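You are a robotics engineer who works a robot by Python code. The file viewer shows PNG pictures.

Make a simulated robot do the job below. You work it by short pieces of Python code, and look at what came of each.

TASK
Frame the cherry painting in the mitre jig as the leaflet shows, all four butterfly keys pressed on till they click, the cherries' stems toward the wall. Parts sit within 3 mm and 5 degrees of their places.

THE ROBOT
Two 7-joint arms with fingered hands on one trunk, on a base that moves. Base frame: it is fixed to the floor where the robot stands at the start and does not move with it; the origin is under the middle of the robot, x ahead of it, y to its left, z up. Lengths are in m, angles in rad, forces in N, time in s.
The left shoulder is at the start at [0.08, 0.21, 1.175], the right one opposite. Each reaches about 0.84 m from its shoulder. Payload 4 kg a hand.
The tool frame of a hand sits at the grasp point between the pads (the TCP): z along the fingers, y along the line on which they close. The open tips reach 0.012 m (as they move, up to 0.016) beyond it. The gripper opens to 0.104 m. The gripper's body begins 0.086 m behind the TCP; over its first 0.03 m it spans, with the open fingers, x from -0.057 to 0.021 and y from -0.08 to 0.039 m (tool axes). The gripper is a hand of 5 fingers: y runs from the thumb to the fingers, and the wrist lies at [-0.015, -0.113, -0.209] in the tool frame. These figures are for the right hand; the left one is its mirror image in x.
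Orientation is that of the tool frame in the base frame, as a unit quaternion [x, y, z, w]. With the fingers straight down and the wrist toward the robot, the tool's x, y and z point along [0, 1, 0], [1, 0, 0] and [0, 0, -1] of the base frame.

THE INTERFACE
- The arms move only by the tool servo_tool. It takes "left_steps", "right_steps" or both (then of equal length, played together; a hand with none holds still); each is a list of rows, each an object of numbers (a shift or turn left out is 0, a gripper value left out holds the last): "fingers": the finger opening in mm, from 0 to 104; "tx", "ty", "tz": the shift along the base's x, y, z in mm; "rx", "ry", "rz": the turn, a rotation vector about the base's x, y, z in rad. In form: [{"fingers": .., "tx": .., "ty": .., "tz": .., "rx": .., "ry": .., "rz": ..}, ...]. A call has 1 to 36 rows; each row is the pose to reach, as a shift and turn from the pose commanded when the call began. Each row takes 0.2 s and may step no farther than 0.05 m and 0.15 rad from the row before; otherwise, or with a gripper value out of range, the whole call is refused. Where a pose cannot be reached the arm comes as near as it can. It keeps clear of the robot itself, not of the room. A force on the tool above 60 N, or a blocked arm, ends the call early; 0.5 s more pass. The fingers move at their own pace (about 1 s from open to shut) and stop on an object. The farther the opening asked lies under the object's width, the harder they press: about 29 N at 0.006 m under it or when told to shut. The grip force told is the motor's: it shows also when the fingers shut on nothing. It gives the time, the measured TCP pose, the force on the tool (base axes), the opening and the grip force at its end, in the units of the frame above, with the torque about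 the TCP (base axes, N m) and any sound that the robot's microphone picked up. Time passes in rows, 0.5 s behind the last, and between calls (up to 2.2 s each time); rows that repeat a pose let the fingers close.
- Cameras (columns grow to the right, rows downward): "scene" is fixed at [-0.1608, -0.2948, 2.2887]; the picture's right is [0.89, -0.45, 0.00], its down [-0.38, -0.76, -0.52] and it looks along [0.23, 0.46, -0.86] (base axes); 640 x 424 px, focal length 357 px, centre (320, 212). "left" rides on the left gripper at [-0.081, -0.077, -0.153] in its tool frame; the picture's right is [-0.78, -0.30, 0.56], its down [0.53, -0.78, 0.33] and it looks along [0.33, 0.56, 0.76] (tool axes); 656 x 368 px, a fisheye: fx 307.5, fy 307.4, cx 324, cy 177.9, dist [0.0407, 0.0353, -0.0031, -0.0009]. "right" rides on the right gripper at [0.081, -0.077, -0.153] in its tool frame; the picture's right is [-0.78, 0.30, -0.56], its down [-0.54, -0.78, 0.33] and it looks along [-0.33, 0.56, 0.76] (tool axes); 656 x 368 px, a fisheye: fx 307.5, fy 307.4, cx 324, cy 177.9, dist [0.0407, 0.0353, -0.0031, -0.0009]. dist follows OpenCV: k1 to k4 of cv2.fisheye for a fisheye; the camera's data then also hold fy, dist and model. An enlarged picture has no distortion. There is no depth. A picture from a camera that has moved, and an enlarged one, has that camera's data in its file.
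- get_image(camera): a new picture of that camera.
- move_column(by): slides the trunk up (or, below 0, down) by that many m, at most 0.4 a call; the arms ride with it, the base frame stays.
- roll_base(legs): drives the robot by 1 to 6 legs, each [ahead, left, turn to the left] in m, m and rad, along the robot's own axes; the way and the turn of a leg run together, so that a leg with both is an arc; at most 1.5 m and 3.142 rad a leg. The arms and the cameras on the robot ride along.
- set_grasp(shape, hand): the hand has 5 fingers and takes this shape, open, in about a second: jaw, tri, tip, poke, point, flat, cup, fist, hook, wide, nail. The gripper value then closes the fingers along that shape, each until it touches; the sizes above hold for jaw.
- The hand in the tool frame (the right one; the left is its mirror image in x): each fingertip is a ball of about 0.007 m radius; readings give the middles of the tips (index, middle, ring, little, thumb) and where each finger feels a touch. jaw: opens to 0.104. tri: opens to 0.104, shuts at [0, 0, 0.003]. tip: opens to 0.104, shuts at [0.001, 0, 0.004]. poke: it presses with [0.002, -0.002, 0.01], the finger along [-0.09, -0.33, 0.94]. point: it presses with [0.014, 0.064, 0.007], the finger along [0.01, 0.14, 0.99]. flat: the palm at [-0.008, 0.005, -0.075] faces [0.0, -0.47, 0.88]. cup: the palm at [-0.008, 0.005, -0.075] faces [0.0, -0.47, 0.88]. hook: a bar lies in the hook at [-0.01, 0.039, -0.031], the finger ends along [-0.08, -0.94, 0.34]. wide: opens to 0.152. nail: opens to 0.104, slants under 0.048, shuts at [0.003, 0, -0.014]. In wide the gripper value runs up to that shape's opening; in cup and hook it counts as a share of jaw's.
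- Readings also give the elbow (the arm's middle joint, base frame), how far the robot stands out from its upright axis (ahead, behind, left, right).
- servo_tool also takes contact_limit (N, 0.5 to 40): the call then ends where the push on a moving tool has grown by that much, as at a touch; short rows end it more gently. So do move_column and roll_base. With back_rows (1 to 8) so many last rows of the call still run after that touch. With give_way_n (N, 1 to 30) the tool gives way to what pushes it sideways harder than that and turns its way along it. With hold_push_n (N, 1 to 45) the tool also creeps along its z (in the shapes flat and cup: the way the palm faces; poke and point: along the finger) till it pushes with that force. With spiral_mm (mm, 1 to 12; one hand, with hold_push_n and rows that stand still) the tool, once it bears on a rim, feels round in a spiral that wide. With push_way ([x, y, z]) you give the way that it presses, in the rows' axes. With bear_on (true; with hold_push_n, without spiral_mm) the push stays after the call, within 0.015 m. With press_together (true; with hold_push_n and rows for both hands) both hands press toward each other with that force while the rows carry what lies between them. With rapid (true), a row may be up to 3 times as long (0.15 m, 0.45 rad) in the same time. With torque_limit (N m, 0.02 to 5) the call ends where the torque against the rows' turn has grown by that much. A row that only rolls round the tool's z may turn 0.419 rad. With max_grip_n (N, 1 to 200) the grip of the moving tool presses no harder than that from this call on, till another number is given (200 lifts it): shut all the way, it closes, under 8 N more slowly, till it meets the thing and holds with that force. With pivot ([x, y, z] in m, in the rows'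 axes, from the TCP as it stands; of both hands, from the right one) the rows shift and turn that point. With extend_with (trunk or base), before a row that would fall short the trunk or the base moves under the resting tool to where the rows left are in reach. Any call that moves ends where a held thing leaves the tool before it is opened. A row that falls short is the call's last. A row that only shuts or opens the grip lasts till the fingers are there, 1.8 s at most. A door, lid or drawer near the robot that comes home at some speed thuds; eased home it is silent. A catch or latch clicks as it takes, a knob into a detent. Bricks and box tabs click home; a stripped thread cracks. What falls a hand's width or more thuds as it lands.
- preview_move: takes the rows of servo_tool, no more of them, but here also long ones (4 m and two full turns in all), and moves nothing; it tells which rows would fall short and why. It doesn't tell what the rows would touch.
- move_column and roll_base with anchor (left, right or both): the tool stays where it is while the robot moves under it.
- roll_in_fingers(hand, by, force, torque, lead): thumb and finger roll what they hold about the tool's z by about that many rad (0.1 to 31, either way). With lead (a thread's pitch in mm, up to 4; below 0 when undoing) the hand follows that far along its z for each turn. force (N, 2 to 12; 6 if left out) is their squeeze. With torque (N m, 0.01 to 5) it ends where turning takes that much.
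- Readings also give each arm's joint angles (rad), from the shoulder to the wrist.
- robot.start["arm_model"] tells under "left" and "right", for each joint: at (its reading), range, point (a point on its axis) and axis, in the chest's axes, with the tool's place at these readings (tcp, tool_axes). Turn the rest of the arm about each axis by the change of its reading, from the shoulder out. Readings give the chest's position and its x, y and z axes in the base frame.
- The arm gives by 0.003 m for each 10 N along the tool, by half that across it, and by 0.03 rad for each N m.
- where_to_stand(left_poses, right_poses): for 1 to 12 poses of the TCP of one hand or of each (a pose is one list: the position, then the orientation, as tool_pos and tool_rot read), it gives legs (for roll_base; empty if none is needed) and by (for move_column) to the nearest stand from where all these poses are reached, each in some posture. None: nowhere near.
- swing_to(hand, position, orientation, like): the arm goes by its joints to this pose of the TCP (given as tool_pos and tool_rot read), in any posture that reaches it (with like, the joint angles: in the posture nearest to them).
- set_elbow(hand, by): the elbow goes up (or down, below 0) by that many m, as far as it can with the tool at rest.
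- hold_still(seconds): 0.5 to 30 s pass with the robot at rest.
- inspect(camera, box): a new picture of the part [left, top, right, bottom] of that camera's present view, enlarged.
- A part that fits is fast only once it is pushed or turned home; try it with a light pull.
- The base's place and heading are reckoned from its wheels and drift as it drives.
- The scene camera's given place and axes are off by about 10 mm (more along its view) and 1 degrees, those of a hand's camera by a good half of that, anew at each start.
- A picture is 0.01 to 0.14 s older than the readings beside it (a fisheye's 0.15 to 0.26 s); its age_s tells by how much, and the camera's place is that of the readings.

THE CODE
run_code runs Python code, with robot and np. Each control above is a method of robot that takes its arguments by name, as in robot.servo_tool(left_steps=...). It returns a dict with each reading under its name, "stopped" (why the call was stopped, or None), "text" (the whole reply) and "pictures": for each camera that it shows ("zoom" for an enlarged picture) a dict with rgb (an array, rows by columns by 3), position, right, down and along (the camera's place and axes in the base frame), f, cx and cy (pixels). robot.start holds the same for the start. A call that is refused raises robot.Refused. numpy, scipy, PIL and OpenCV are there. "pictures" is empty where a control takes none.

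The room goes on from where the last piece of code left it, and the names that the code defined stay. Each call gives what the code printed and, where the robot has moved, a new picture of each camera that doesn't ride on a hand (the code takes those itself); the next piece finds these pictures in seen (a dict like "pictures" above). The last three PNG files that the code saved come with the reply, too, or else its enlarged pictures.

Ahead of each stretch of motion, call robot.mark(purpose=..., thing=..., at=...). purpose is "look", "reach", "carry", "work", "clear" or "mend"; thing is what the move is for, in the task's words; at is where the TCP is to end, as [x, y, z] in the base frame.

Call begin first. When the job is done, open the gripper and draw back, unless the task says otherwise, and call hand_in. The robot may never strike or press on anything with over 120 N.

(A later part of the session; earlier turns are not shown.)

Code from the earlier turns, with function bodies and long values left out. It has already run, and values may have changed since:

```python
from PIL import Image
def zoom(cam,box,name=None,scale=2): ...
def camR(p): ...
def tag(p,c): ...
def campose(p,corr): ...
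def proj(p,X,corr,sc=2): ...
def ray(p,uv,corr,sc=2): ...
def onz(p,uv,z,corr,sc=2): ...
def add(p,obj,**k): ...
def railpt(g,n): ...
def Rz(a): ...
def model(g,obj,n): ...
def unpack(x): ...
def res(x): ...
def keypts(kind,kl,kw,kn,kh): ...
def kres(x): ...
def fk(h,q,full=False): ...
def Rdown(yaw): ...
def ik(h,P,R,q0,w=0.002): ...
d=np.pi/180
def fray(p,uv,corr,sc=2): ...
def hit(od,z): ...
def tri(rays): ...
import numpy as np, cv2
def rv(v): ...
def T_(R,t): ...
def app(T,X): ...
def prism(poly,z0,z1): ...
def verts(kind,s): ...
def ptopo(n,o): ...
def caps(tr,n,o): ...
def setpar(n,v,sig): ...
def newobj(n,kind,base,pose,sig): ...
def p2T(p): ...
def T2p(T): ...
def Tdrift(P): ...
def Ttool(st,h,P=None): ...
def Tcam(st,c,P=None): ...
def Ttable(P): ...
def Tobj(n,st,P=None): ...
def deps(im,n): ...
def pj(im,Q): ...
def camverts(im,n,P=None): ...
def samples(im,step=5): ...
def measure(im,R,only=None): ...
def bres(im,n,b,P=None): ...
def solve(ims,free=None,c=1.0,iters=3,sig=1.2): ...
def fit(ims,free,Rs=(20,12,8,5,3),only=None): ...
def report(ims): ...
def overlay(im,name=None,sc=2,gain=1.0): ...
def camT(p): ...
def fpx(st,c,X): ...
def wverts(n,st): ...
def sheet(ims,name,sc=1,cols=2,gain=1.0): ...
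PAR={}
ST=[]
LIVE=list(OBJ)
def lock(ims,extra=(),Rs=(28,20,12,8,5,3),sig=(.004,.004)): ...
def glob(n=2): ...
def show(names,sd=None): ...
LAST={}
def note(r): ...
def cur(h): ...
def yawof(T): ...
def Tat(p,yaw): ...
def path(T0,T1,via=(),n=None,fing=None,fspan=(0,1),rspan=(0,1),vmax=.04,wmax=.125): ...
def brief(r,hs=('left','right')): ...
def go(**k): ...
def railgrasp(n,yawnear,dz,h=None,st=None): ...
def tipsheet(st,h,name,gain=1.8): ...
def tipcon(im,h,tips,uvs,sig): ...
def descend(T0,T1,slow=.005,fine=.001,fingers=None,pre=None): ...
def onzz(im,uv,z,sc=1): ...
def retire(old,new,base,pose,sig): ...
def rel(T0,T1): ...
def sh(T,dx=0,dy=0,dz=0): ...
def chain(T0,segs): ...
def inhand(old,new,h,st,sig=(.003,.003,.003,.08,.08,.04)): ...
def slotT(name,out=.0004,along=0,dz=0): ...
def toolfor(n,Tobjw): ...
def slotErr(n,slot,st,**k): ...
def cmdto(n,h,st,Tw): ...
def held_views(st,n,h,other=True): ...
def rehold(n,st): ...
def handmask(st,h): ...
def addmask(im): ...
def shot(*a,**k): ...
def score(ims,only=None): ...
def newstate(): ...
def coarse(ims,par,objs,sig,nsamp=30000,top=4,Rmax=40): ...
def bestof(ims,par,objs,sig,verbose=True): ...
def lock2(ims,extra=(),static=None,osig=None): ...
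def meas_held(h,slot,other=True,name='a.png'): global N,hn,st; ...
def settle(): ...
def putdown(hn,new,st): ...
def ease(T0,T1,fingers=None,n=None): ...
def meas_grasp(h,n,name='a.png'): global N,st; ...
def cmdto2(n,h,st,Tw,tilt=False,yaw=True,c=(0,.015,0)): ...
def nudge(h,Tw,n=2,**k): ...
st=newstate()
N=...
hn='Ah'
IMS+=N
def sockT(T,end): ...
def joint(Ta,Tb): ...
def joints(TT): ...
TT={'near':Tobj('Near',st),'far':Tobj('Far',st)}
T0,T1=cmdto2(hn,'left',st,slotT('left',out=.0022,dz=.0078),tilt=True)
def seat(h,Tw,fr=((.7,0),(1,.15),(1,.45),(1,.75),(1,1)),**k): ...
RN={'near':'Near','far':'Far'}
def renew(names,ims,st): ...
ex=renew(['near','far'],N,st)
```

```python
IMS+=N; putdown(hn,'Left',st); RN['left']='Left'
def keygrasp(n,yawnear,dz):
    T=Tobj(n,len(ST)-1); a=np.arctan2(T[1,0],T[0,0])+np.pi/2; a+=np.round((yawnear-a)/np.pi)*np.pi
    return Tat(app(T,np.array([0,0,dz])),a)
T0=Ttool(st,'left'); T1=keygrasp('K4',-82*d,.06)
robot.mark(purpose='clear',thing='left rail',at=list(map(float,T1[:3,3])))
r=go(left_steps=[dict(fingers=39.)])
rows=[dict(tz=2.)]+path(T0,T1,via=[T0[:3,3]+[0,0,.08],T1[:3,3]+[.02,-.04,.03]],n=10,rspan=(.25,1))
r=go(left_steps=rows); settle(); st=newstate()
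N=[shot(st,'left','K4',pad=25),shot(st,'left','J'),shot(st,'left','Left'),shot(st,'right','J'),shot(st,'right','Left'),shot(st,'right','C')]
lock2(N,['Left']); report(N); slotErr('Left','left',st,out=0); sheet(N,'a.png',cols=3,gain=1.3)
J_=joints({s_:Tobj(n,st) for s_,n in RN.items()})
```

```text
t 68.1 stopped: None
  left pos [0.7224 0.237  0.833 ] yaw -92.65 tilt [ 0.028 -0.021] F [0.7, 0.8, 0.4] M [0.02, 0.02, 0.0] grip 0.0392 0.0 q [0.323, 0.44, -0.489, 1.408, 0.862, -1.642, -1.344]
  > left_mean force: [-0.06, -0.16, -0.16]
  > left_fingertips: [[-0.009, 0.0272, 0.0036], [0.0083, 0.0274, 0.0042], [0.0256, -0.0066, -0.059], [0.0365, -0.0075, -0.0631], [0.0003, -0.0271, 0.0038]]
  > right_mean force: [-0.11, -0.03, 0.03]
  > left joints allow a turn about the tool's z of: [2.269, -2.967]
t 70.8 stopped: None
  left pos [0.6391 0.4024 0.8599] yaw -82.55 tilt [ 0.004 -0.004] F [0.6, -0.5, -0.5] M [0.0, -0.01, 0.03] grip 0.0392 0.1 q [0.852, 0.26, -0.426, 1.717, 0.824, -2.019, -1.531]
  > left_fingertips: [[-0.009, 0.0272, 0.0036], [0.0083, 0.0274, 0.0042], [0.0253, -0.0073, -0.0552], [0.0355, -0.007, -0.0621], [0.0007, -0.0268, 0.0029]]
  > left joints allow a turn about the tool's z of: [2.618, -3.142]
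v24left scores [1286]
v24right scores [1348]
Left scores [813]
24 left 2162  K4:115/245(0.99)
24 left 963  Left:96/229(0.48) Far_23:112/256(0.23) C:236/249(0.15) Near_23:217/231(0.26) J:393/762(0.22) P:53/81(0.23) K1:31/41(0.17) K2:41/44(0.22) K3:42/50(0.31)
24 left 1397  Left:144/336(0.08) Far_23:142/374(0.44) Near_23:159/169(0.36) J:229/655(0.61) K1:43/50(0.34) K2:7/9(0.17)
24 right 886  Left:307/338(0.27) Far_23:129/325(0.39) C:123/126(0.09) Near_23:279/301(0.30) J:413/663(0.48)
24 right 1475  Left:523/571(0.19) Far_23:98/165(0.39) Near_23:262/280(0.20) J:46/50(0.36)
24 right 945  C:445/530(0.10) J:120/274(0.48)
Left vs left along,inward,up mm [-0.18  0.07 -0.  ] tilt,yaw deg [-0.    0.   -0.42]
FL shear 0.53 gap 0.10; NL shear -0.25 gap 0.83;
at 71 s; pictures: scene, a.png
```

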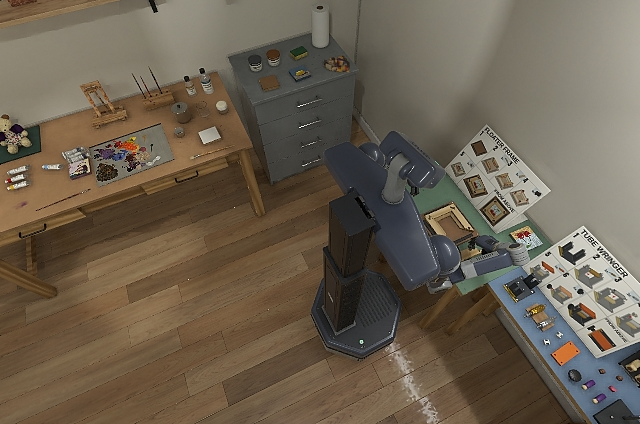

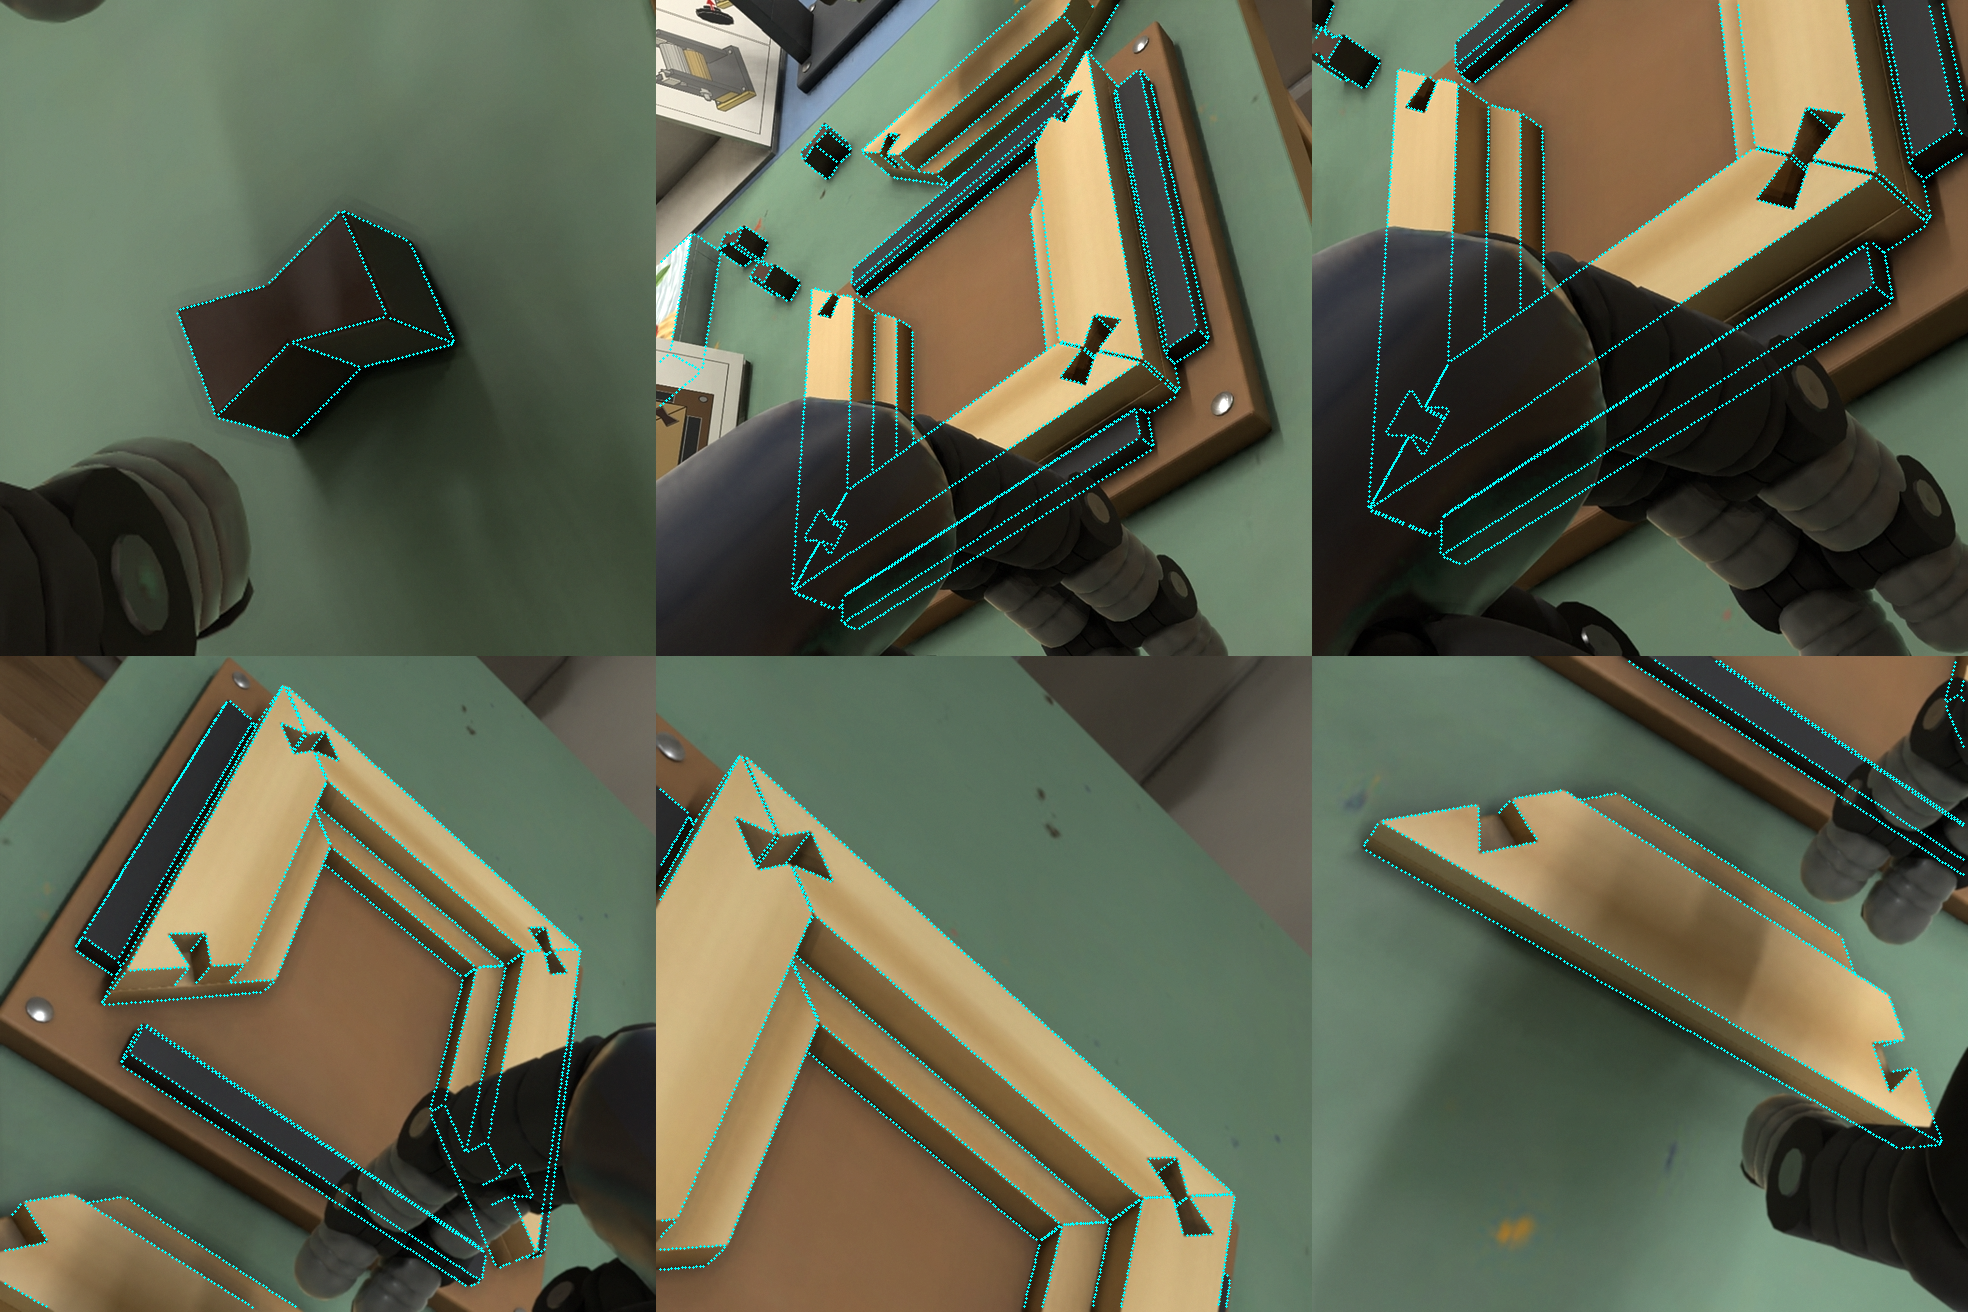

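```python
IMS+=N
T1=railgrasp('C',85*d,.0195); robot.mark(purpose='reach',thing='right rail',at=list(map(float,T1[:3,3])))
r=go(right_steps=ease(Ttool(st,'right'),T1),contact_limit=4); settle(); e=meas_grasp('right','C')
```

```text
t 74.5 stopped: None
  right pos [0.7001 0.0083 0.8227] yaw 84.73 tilt [0.002 0.004] F [-1.4, -0.5, -0.3] M [0.02, -0.04, -0.01] grip 0.0392 0.0 q [-0.017, 0.321, 0.206, 1.491, 0.602, -1.82, -1.518]
  > right_fingertips: [[0.0085, 0.0254, 0.0038], [-0.0089, 0.0264, 0.0047], [-0.0242, -0.0069, -0.056], [-0.0358, -0.0078, -0.0628], [0.0001, -0.0268, 0.0025]]
  > right joints allow a turn about the tool's z of: [4.887, -2.443]
v25right scores [444]
25 right 659  Far_23:26/138(0.24) C:237/466(0.11) J:99/310(0.53)
25 right 332  Left:24/35(0.37) C:105/169(0.18) Near_23:103/125(0.42) J:88/186(0.68) K4:16/24(0.54)
tool in C [-1.  14.9 20.6] [ 0.1 -0.1 90.1]
at 75 s; pictures: scene, a.png
```

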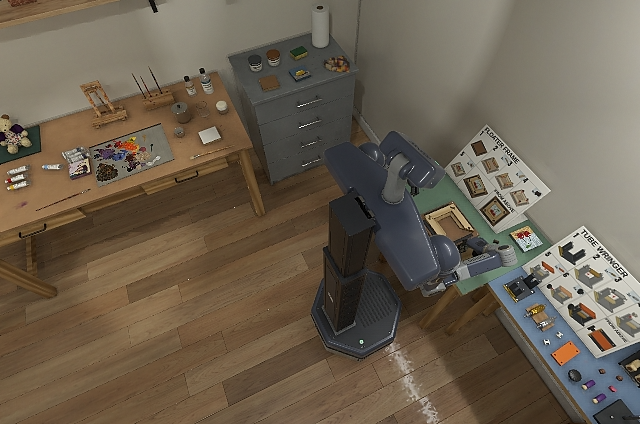

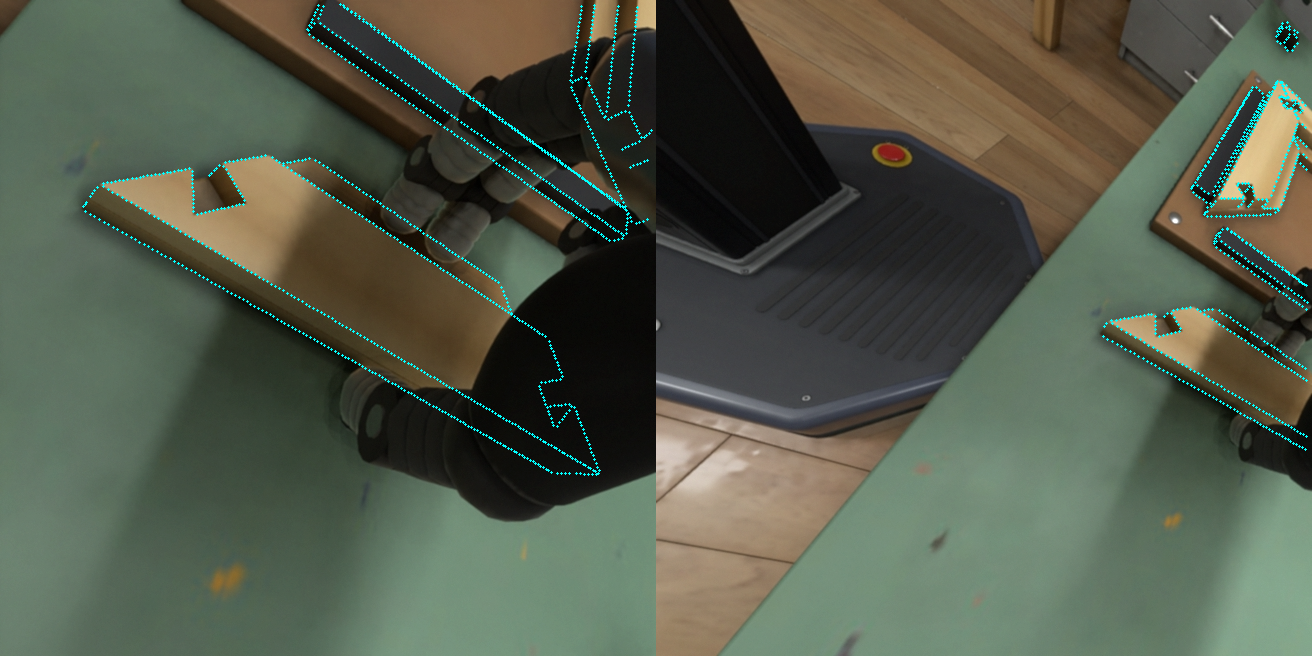

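```python
IMS+=N
r=go(right_steps=[{'tz':-1.2},{'tz':-1.2,'fingers':0}],max_grip_n=10)
inhand('C','Ch','right',st); hn='Ch'; PAR[hn][2]+=.0012
T0=sh(Ttool(st,'right'),dz=-.0012); T1=toolfor(hn,slotT('right',out=.008,dz=.012)); print(T1[:3,3],yawof(T1)/d)
robot.mark(purpose='carry',thing='right rail',at=list(map(float,toolfor(hn,slotT('right'))[:3,3])))
rows=path(T0,T1,via=[T0[:3,3]+[0,0,.05],T1[:3,3]+[0,-.04,.02]],n=10); print([(round(q['ty']),round(q['tz'])) for q in rows])
r=go(right_steps=rows); settle(); e=meas_held('right','right'); report(N)
```

```text
t 76.3 stopped: None
  right pos [0.7004 0.0077 0.8219] yaw 84.73 tilt [0.002 0.004] F [-0.8, -0.2, 0.0] M [-0.03, 0.01, 0.03] grip 0.0265 9.9 q [-0.017, 0.318, 0.206, 1.491, 0.604, -1.817, -1.518]
  > right_fingertips: [[0.008, 0.0199, 0.0031], [-0.0086, 0.0197, 0.0037], [-0.0249, -0.0072, -0.0581], [-0.0358, -0.0081, -0.0641], [0.0, -0.0205, 0.0028]]
  > right_touch: [[0.0074, 0.0145, 0.004], [-0.009, 0.0143, 0.0042], -, -, [0.0002, -0.0148, 0.0035]]
  > right joints allow a turn about the tool's z of: [4.887, -2.443]
[0.7174 0.0959 0.8456] 87.85291352003401
[(0, 7), (2, 17), (8, 28), (19, 36), (32, 39), (46, 38), (59, 35), (71, 31), (80, 27), (87, 24)]
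t 78.7 stopped: None
  right pos [0.7178 0.0952 0.8461] yaw 87.94 tilt [-0.004  0.004] F [-0.8, -1.0, -0.9] M [0.03, -0.01, 0.01] grip 0.0254 10.7 q [-0.182, 0.414, 0.12, 1.445, 0.609, -1.747, -1.33]
  > right_fingertips: [[0.0088, 0.0193, 0.0043], [-0.0082, 0.0192, 0.0049], [-0.0248, -0.0044, -0.0664], [-0.037, -0.0055, -0.0707], [0.0, -0.0205, 0.0028]]
  > right_touch: [[0.0088, 0.0138, 0.0041], [-0.0089, 0.0143, 0.0039], -, -, [-0.0008, -0.0156, 0.0035]]
  > right joints allow a turn about the tool's z of: [4.538, -2.269]
v26left scores [1256]
v26right scores [806]
Ch_26 scores [882]
Ch_26 vs right along,inward,up mm [-0.79 -9.64 12.12] tilt,yaw deg [ 0.19  0.48 -0.56]
Ch_26 [  -16.88    -0.6    -19.43     7.04     0.15 -1583.39] 
v26right [ 1.14  0.4   0.81 -0.29  0.37  1.39] 
true [0.717  0.0962 0.8459] cam [0.7159 0.0958 0.8451] read [0.7176 0.0951 0.8462]
26 right 656  Ch_26:201/469(0.23) Left:98/202(0.32) Far_23:24/278(0.15) Near_23:165/177(0.17) J:226/403(0.31)
26 right 605  Ch_26:182/431(0.21) Left:198/305(0.31) Far_23:28/251(0.15) Near_23:249/268(0.28) J:319/518(0.37)
26 left 1399  Ch_26:442/559(0.16) Left:88/90(0.13) Far_23:150/176(0.26) Near_23:314/322(0.11) J:99/177(0.28) P:26/27(0.25) K1:49/58(0.27) K2:59/62(0.24) K3:9/72(0.64)
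26 left 963  Ch_26:294/380(0.17) Left:95/229(0.09) Far_23:119/256(0.26) Near_23:219/231(0.09) J:206/553(0.26) P:52/81(0.17) K1:30/41(0.26) K2:41/44(0.20) K3:5/50(1.10)
at 79 s; pictures: scene, a.png
```

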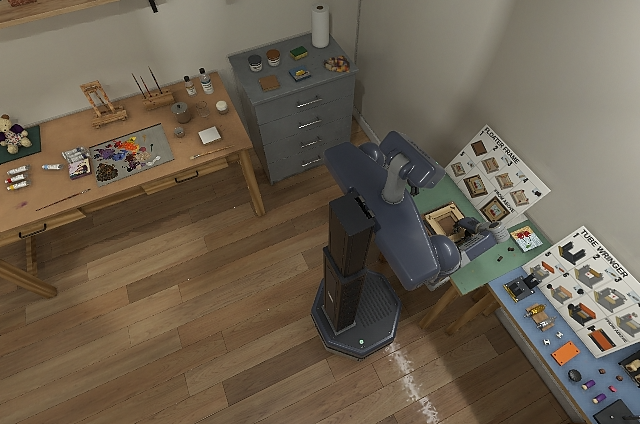

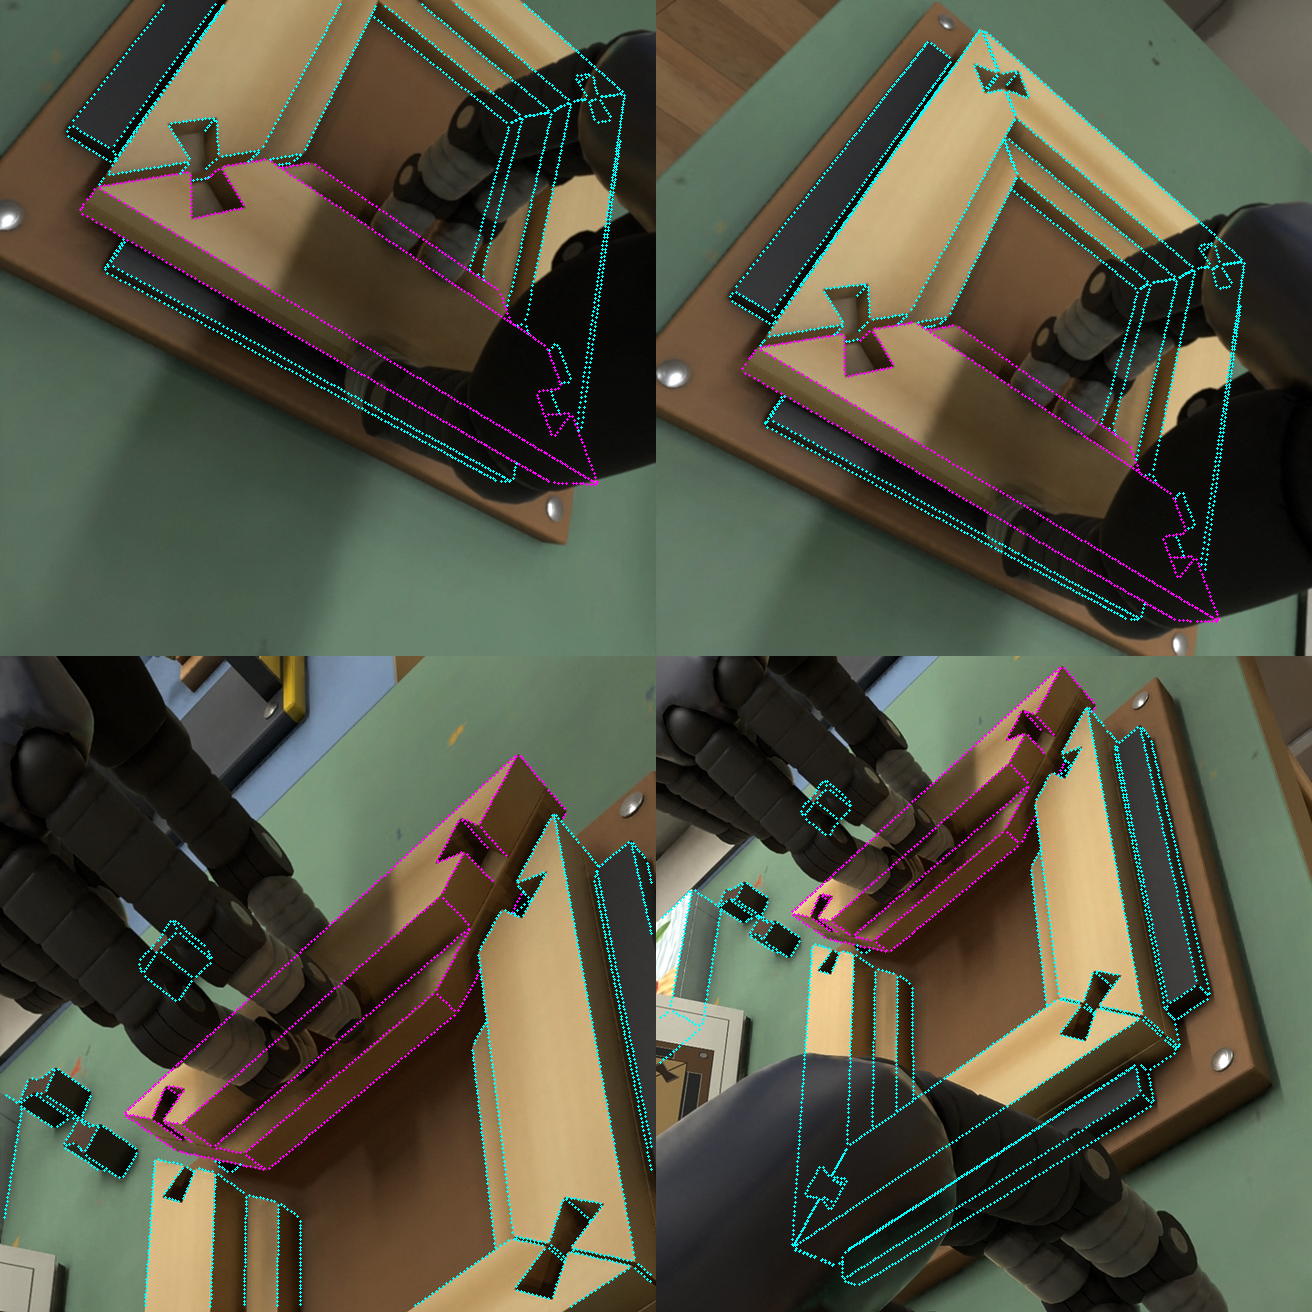

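```python
IMS+=N
TT={s_:Tobj(n,st) for s_,n in RN.items()}
def slotY(name,out,along,yaw,dz=0): return slotT(name,out=out,along=along,dz=dz)@T_(Rz(yaw),[0,0,0])
best=[]
for o_ in np.arange(-.5,.81,.1):
  for a_ in np.arange(-1,1.01,.1):
    for y_ in np.arange(-.6,.61,.1):
        if o_+abs(y_)*d*70>.8: continue
        T=slotY('right',o_/1000,a_/1000,y_*d); j1=joint(TT['near'],T); j2=joint(T,TT['far'])
        best.append((j1[0]**2+j2[0]**2+3*min(j1[1]-.3,0)**2+3*min(j2[1]-.3,0)**2,o_,a_,y_,j1[:2],j2[:2]))
best.sort(key=lambda b:b[0]); print(best[0]); _,o_,a_,y_,_,_=best[0]
T0,T1=cmdto2(hn,'right',st,slotY('right',.003,a_/1000,y_*d,dz=.0078),tilt=True)
r=go(right_steps=path(T0,T1,n=4,rspan=(0,.6)),contact_limit=4); settle(); e=meas_held('right','right')
```

```text
(np.float64(0.23319367247524556), np.float64(0.4999999999999998), np.float64(-0.6000000000000001), np.float64(-0.10000000000000009), (np.float64(-0.35222719819834053), np.float64(0.1944878657604093)), (np.float64(0.2649399241050231), np.float64(0.2570345932777044)))
t 80.5 stopped: None
  right pos [0.7189 0.1006 0.8395] yaw 88.51 tilt [ 0.006 -0.   ] F [-0.3, -0.3, 0.1] M [0.0, 0.01, 0.01] grip 0.0257 10.0 q [-0.195, 0.408, 0.112, 1.435, 0.606, -1.723, -1.333]
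  > right_fingertips: [[0.0088, 0.0193, 0.0043], [-0.0082, 0.0192, 0.0049], [-0.0248, -0.0044, -0.0664], [-0.037, -0.0055, -0.0707], [0.0, -0.0205, 0.0028]]
  > right_touch: [[0.0082, 0.0135, 0.0037], [-0.0092, 0.0137, 0.0042], -, -, [0.0006, -0.0161, 0.0032]]
  > right joints allow a turn about the tool's z of: [4.538, -2.269]
v27left scores [1148]
v27right scores [776]
Ch_27 scores [790]
Ch_27 vs right along,inward,up mm [ 0.14 -3.27  7.1 ] tilt,yaw deg [-0.44  0.15  0.86]
Ch_27 [  -16.83    -1.11   -19.28     8.69     7.11 -1566.84] 
v27right [ 0.4   0.2  -0.41 -1.19  0.79 -1.07] 
true [0.7174 0.1026 0.8406] cam [0.717  0.1024 0.841 ] read [0.7189 0.1004 0.8395]
at 81 s; pictures: scene, a.png
```

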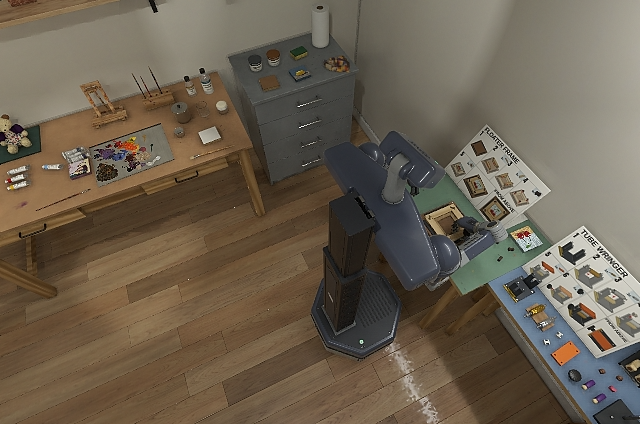

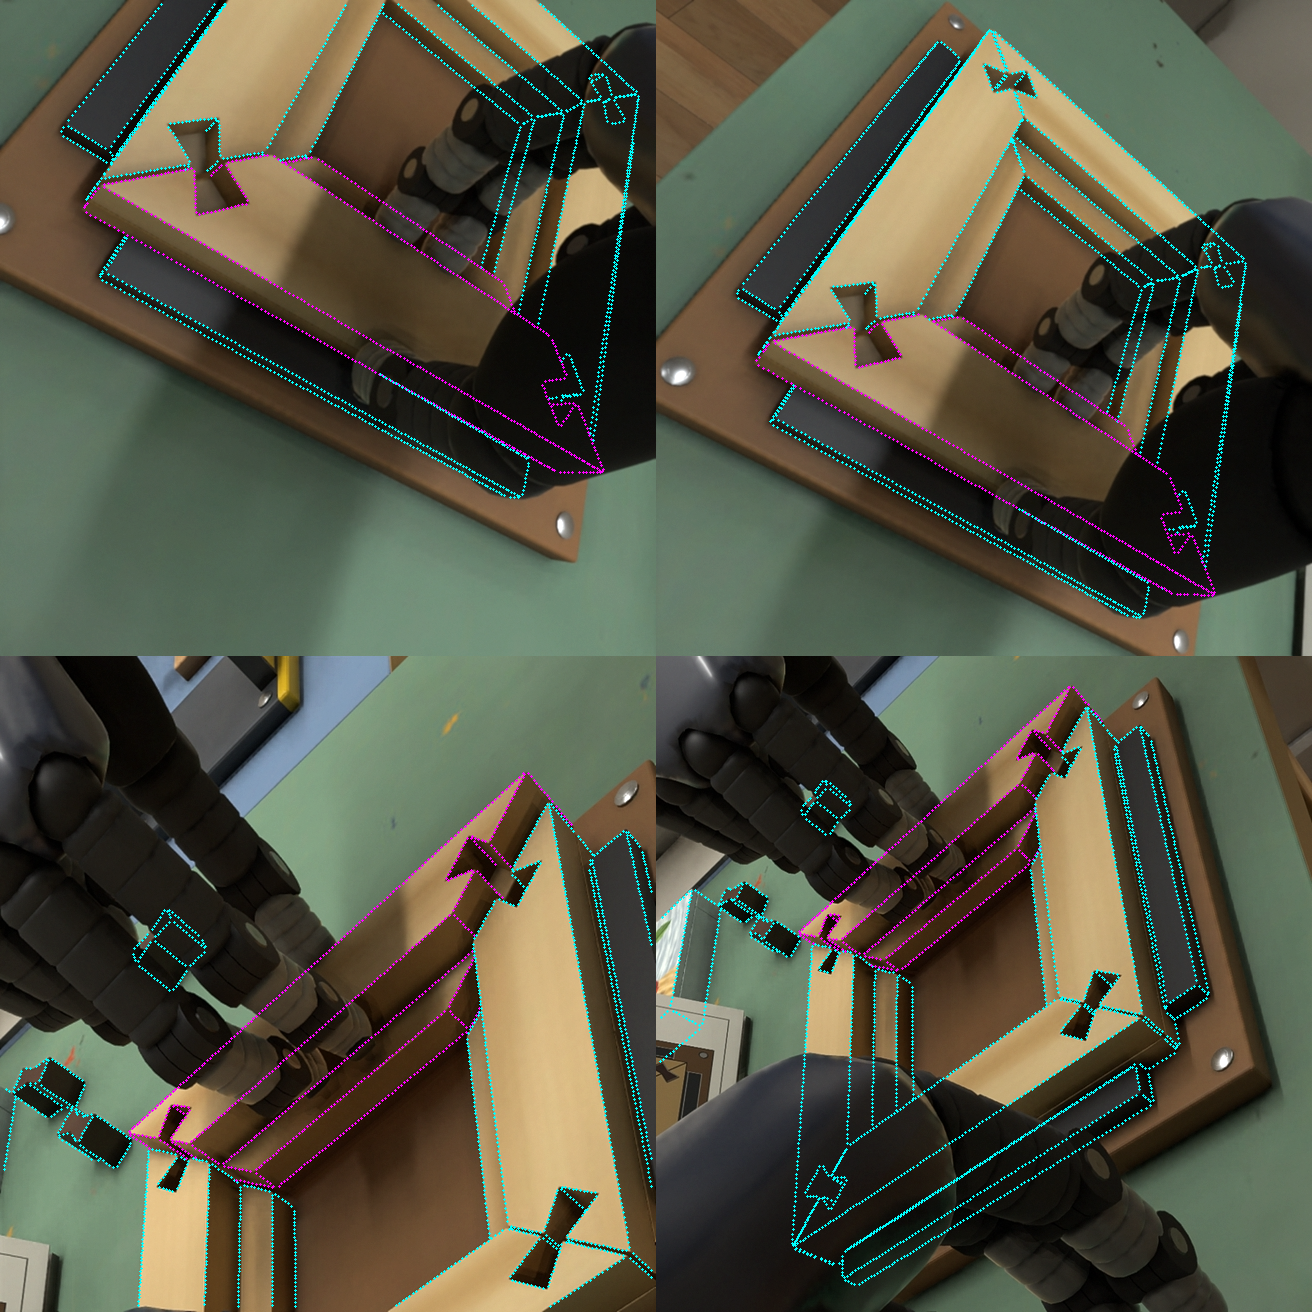

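```python
T0,T1=cmdto2(hn,'right',st,slotY('right',.0007,a_/1000,0,dz=.0003)); q=rel(T0,T1); print(q)
rows=[dict(tx=q['tx']*a,ty=q['ty']*a,tz=q['tz']*b,rz=q['rz']*min(1,a*1.4)) for a,b in((.7,0),(1,.15),(1,.45),(1,.75),(1,1))]
r=go(right_steps=rows,contact_limit=4); settle(); print(LAST['right_mean force']); e=meas_held('right','right')
ex=renew(['near','far','left'],N,st); lock(N,ex+[hn],Rs=(4,3,2.5,2),sig=(.002,.004))
for s_ in RN: slotErr(RN[s_],s_,st,out=0)
slotErr(hn,'right',st,out=0)
J_=joints({**{s_:Tobj(n,st) for s_,n in RN.items()},'right':Tobj(hn,st)})
```

```text
{'tx': -0.38743946617159075, 'ty': 2.5994582125166144, 'tz': -6.684734852568042, 'rx': -9.502598000242252e-19, 'ry': -2.8221964267167483e-18, 'rz': -0.015006607015869556}
t 82.3 stopped: None
  right pos [0.7171 0.1043 0.8327] yaw 87.94 tilt [ 0.004 -0.   ] F [-1.2, -0.3, 0.3] M [0.03, 0.01, -0.01] grip 0.0257 9.6 q [-0.201, 0.4, 0.11, 1.421, 0.604, -1.696, -1.333]
  > right_fingertips: [[0.0088, 0.0193, 0.0043], [-0.0082, 0.0192, 0.0049], [-0.0248, -0.0044, -0.0664], [-0.037, -0.0055, -0.0707], [-0.0012, -0.0199, 0.0038]]
  > right_touch: [[0.009, 0.0139, 0.0044], [-0.0092, 0.0149, 0.0043], -, -, [-0.0015, -0.0164, 0.003]]
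  > right joints allow a turn about the tool's z of: [4.538, -2.269]
[0.21, 0.31, -0.42]
v28left scores [1095]
v28right scores [809]
Ch_28 scores [556]
Ch_28 vs right along,inward,up mm [ 0.01 -0.63  0.17] tilt,yaw deg [-0.19  0.05  0.09]
Ch_28 [  -16.81    -1.06   -19.06     4.69     4.24 -1571.57] 
v28right [ 1.12 -0.21 -0.83  0.91  2.24  0.77] 
true [0.7176 0.1052 0.8335] cam [0.7165 0.1054 0.8343] read [0.717  0.1043 0.8327]
Near_28 vs near along,inward,up mm [-0.14 -0.75 -0.01] tilt,yaw deg [0.   0.   0.05]
Far_28 vs far along,inward,up mm [-0.07 -0.21 -0.01] tilt,yaw deg [-0.    0.   -0.24]
Left_28 vs left along,inward,up mm [-0.1   0.01 -0.01] tilt,yaw deg [-0.    0.   -0.33]
Ch_28 vs right along,inward,up mm [-0.14 -0.53  0.2 ] tilt,yaw deg [-0.16 -0.03  0.08]
NR shear -0.14 gap 0.88; FR shear 0.21 gap 0.36; FL shear 0.62 gap 0.06; NL shear -0.42 gap 0.72;
at 83 s; pictures: scene, a.png
```

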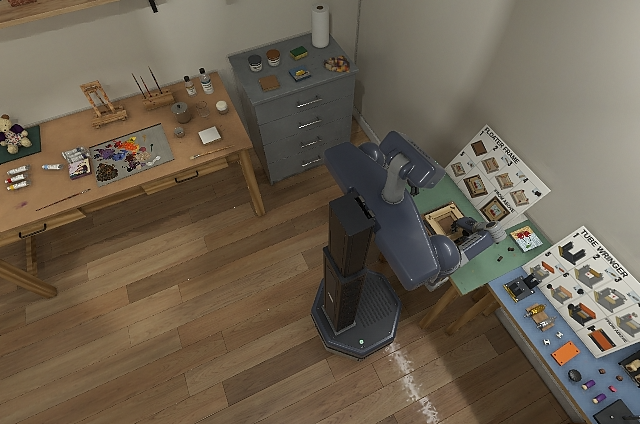

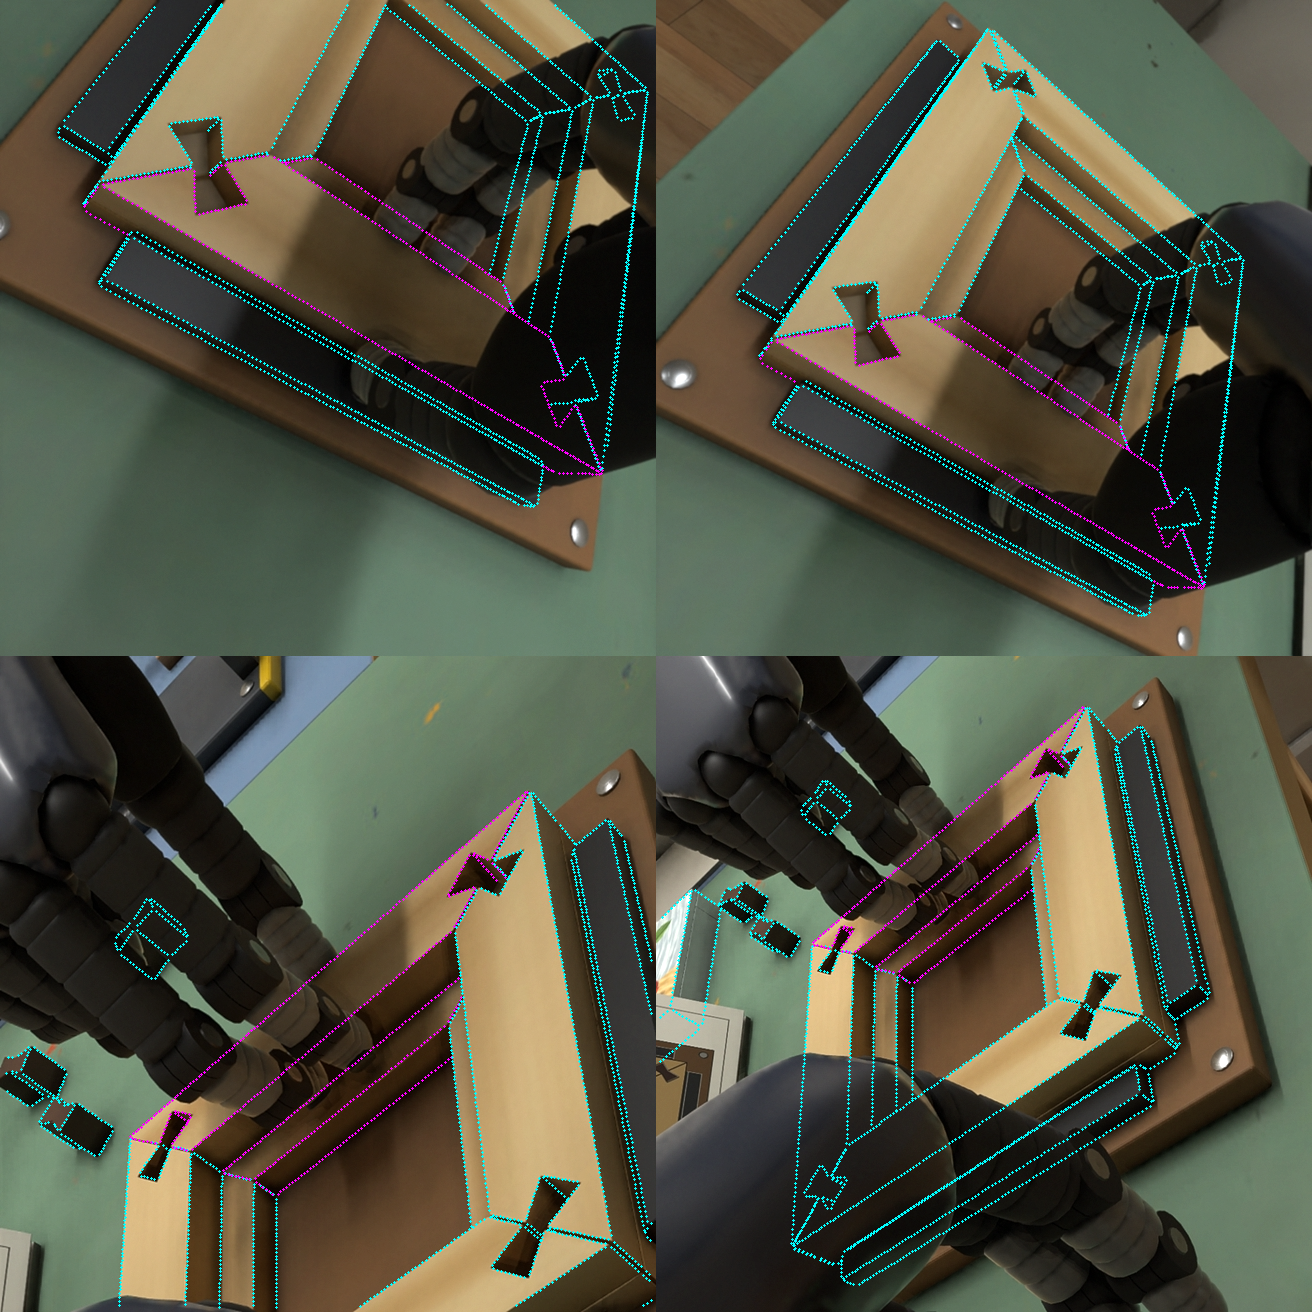

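```python
IMS+=N; putdown(hn,'Right',st); RN['right']='Right'
T0=Ttool(st,'right'); T1=sh(keygrasp('K2',60*d,.075),-.008,-.010)
robot.mark(purpose='clear',thing='right rail',at=list(map(float,T0[:3,3]+[0,0,.05])))
r=go(right_steps=[dict(fingers=39.)])
robot.mark(purpose='reach',thing='butterfly key',at=list(map(float,keygrasp('K2',60*d,.016)[:3,3])))
rows=[dict(tz=2.)]+path(T0,T1,via=[T0[:3,3]+[0,0,.08],T1[:3,3]+[-.06,.02,.02]],n=11,rspan=(.2,1))
print(robot.preview_move(right_steps=rows)['text'][:60])
r=go(right_steps=rows)
r=note(robot.set_grasp(shape='tip',hand='right')); r=note(robot.set_grasp(shape='tip',hand='left')); brief(r)
st=newstate()
Image.fromarray(np.vstack([ST[st]['pic_left']['rgb'],ST[st]['pic_right']['rgb']])).resize((1312,1472),Image.LANCZOS).save('b.png')
N=[shot(st,'right','K2',pad=25),shot(st,'right','J'),shot(st,'right',box=[100,80,420,368]),shot(st,'left','J'),shot(st,'left','Right'),shot(st,'left','K4',pad=25)]
lock2(N,['Right']); report(N); sheet(N,'a.png',cols=3,gain=1.3); J_=joints({s_:Tobj(n,st) for s_,n in RN.items()})
```

```text
t 84.3 stopped: None
  right pos [0.718  0.1043 0.8317] yaw 87.94 tilt [ 0.004 -0.   ] F [0.6, -0.2, 0.0] M [-0.02, 0.0, 0.0] grip 0.0389 0.0 q [-0.201, 0.398, 0.11, 1.422, 0.602, -1.695, -1.333]
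  > left_mean force: [-0.02, 0.0, -0.14]
  > right_mean force: [0.05, 0.21, 0.14]
  > right_fingertips: [[0.0086, 0.026, 0.0038], [-0.0084, 0.026, 0.0038], [-0.0249, -0.006, -0.058], [-0.0361, -0.009, -0.063], [0.0, -0.0265, 0.0031]]
  > right joints allow a turn about the tool's z of: [4.538, -2.269]
every row is in reach
right fingertips at the last pose, as 
t 87.8 stopped: None
  right pos [ 0.8895 -0.0701  0.877 ] yaw 59.73 tilt [ 0.006 -0.002] F [-0.1, -0.2, 0.4] M [0.01, -0.01, -0.03] grip 0.0391 0.0 q [0.147, 0.883, 0.209, 0.831, 0.468, -1.543, -1.325]
  > right_fingertips: [[0.0086, 0.026, 0.0038], [-0.0084, 0.026, 0.0038], [-0.0255, -0.0063, -0.0562], [-0.0356, -0.0089, -0.062], [0.0, -0.0265, 0.0031]]
  > right joints allow a turn about the tool's z of: [2.967, -0.524]
t 89.6 stopped: None
  left pos [0.6395 0.402  0.8602] yaw -82.66 tilt [ 0.004 -0.002] F [-0.1, -0.4, -0.3] M [0.04, 0.01, -0.05] grip 0.1041 0.0 q [0.85, 0.26, -0.426, 1.719, 0.824, -2.021, -1.529]
  right pos [ 0.8893 -0.0701  0.8768] yaw 59.87 tilt [0.004 0.001] F [-0.5, -0.1, 0.6] M [-0.01, 0.0, -0.03] grip 0.104 0.0 q [0.147, 0.883, 0.209, 0.831, 0.468, -1.543, -1.325]
  > left_fingertips: [[-0.0014, 0.0586, 0.0016], [0.0096, -0.0025, -0.0452], [0.0253, -0.0073, -0.0552], [0.0355, -0.007, -0.0621], [0.0002, -0.0598, 0.0022]]
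  > right_fingertips: [[0.0003, 0.058, 0.0016], [-0.0089, -0.0036, -0.0471], [-0.0255, -0.0063, -0.0562], [-0.0356, -0.0089, -0.062], [-0.0001, -0.0595, 0.0022]]
v29left scores [1234]
v29right scores [1015]
Right scores [819]
29 right 2204  P:116/116(0.30) K2:139/235(0.67)
29 right 484  Right:343/374(0.36) Left_28:349/382(0.27) Far_28:156/178(0.38) Near_28:154/158(0.40) J:466/571(0.53)
29 right 492  J:35/37(0.57) P:84/194(0.21) K1:42/48(0.29) K2:41/49(0.21) K3:29/58(0.98)
29 left 963  Right:286/304(0.12) Left_28:98/229(0.11) Far_28:107/254(0.27) Near_28:217/232(0.10) J:205/545(0.31) P:50/81(0.11) K1:29/41(0.26) K2:40/44(0.19) K3:42/50(0.38)
29 left 1580  Right:483/504(0.15) Left_28:59/63(0.12) Far_28:124/162(0.32) Near_28:347/362(0.14) J:83/149(0.28) K1:53/60(0.31) K2:13/17(0.24) K3:57/82(0.36)
29 left 2162  K4:108/243(1.07)
NR shear -0.21 gap 0.82; FR shear 0.33 gap 0.61; FL shear 0.62 gap 0.06; NL shear -0.42 gap 0.72;
at 90 s; pictures: scene, b.png, a.png
```

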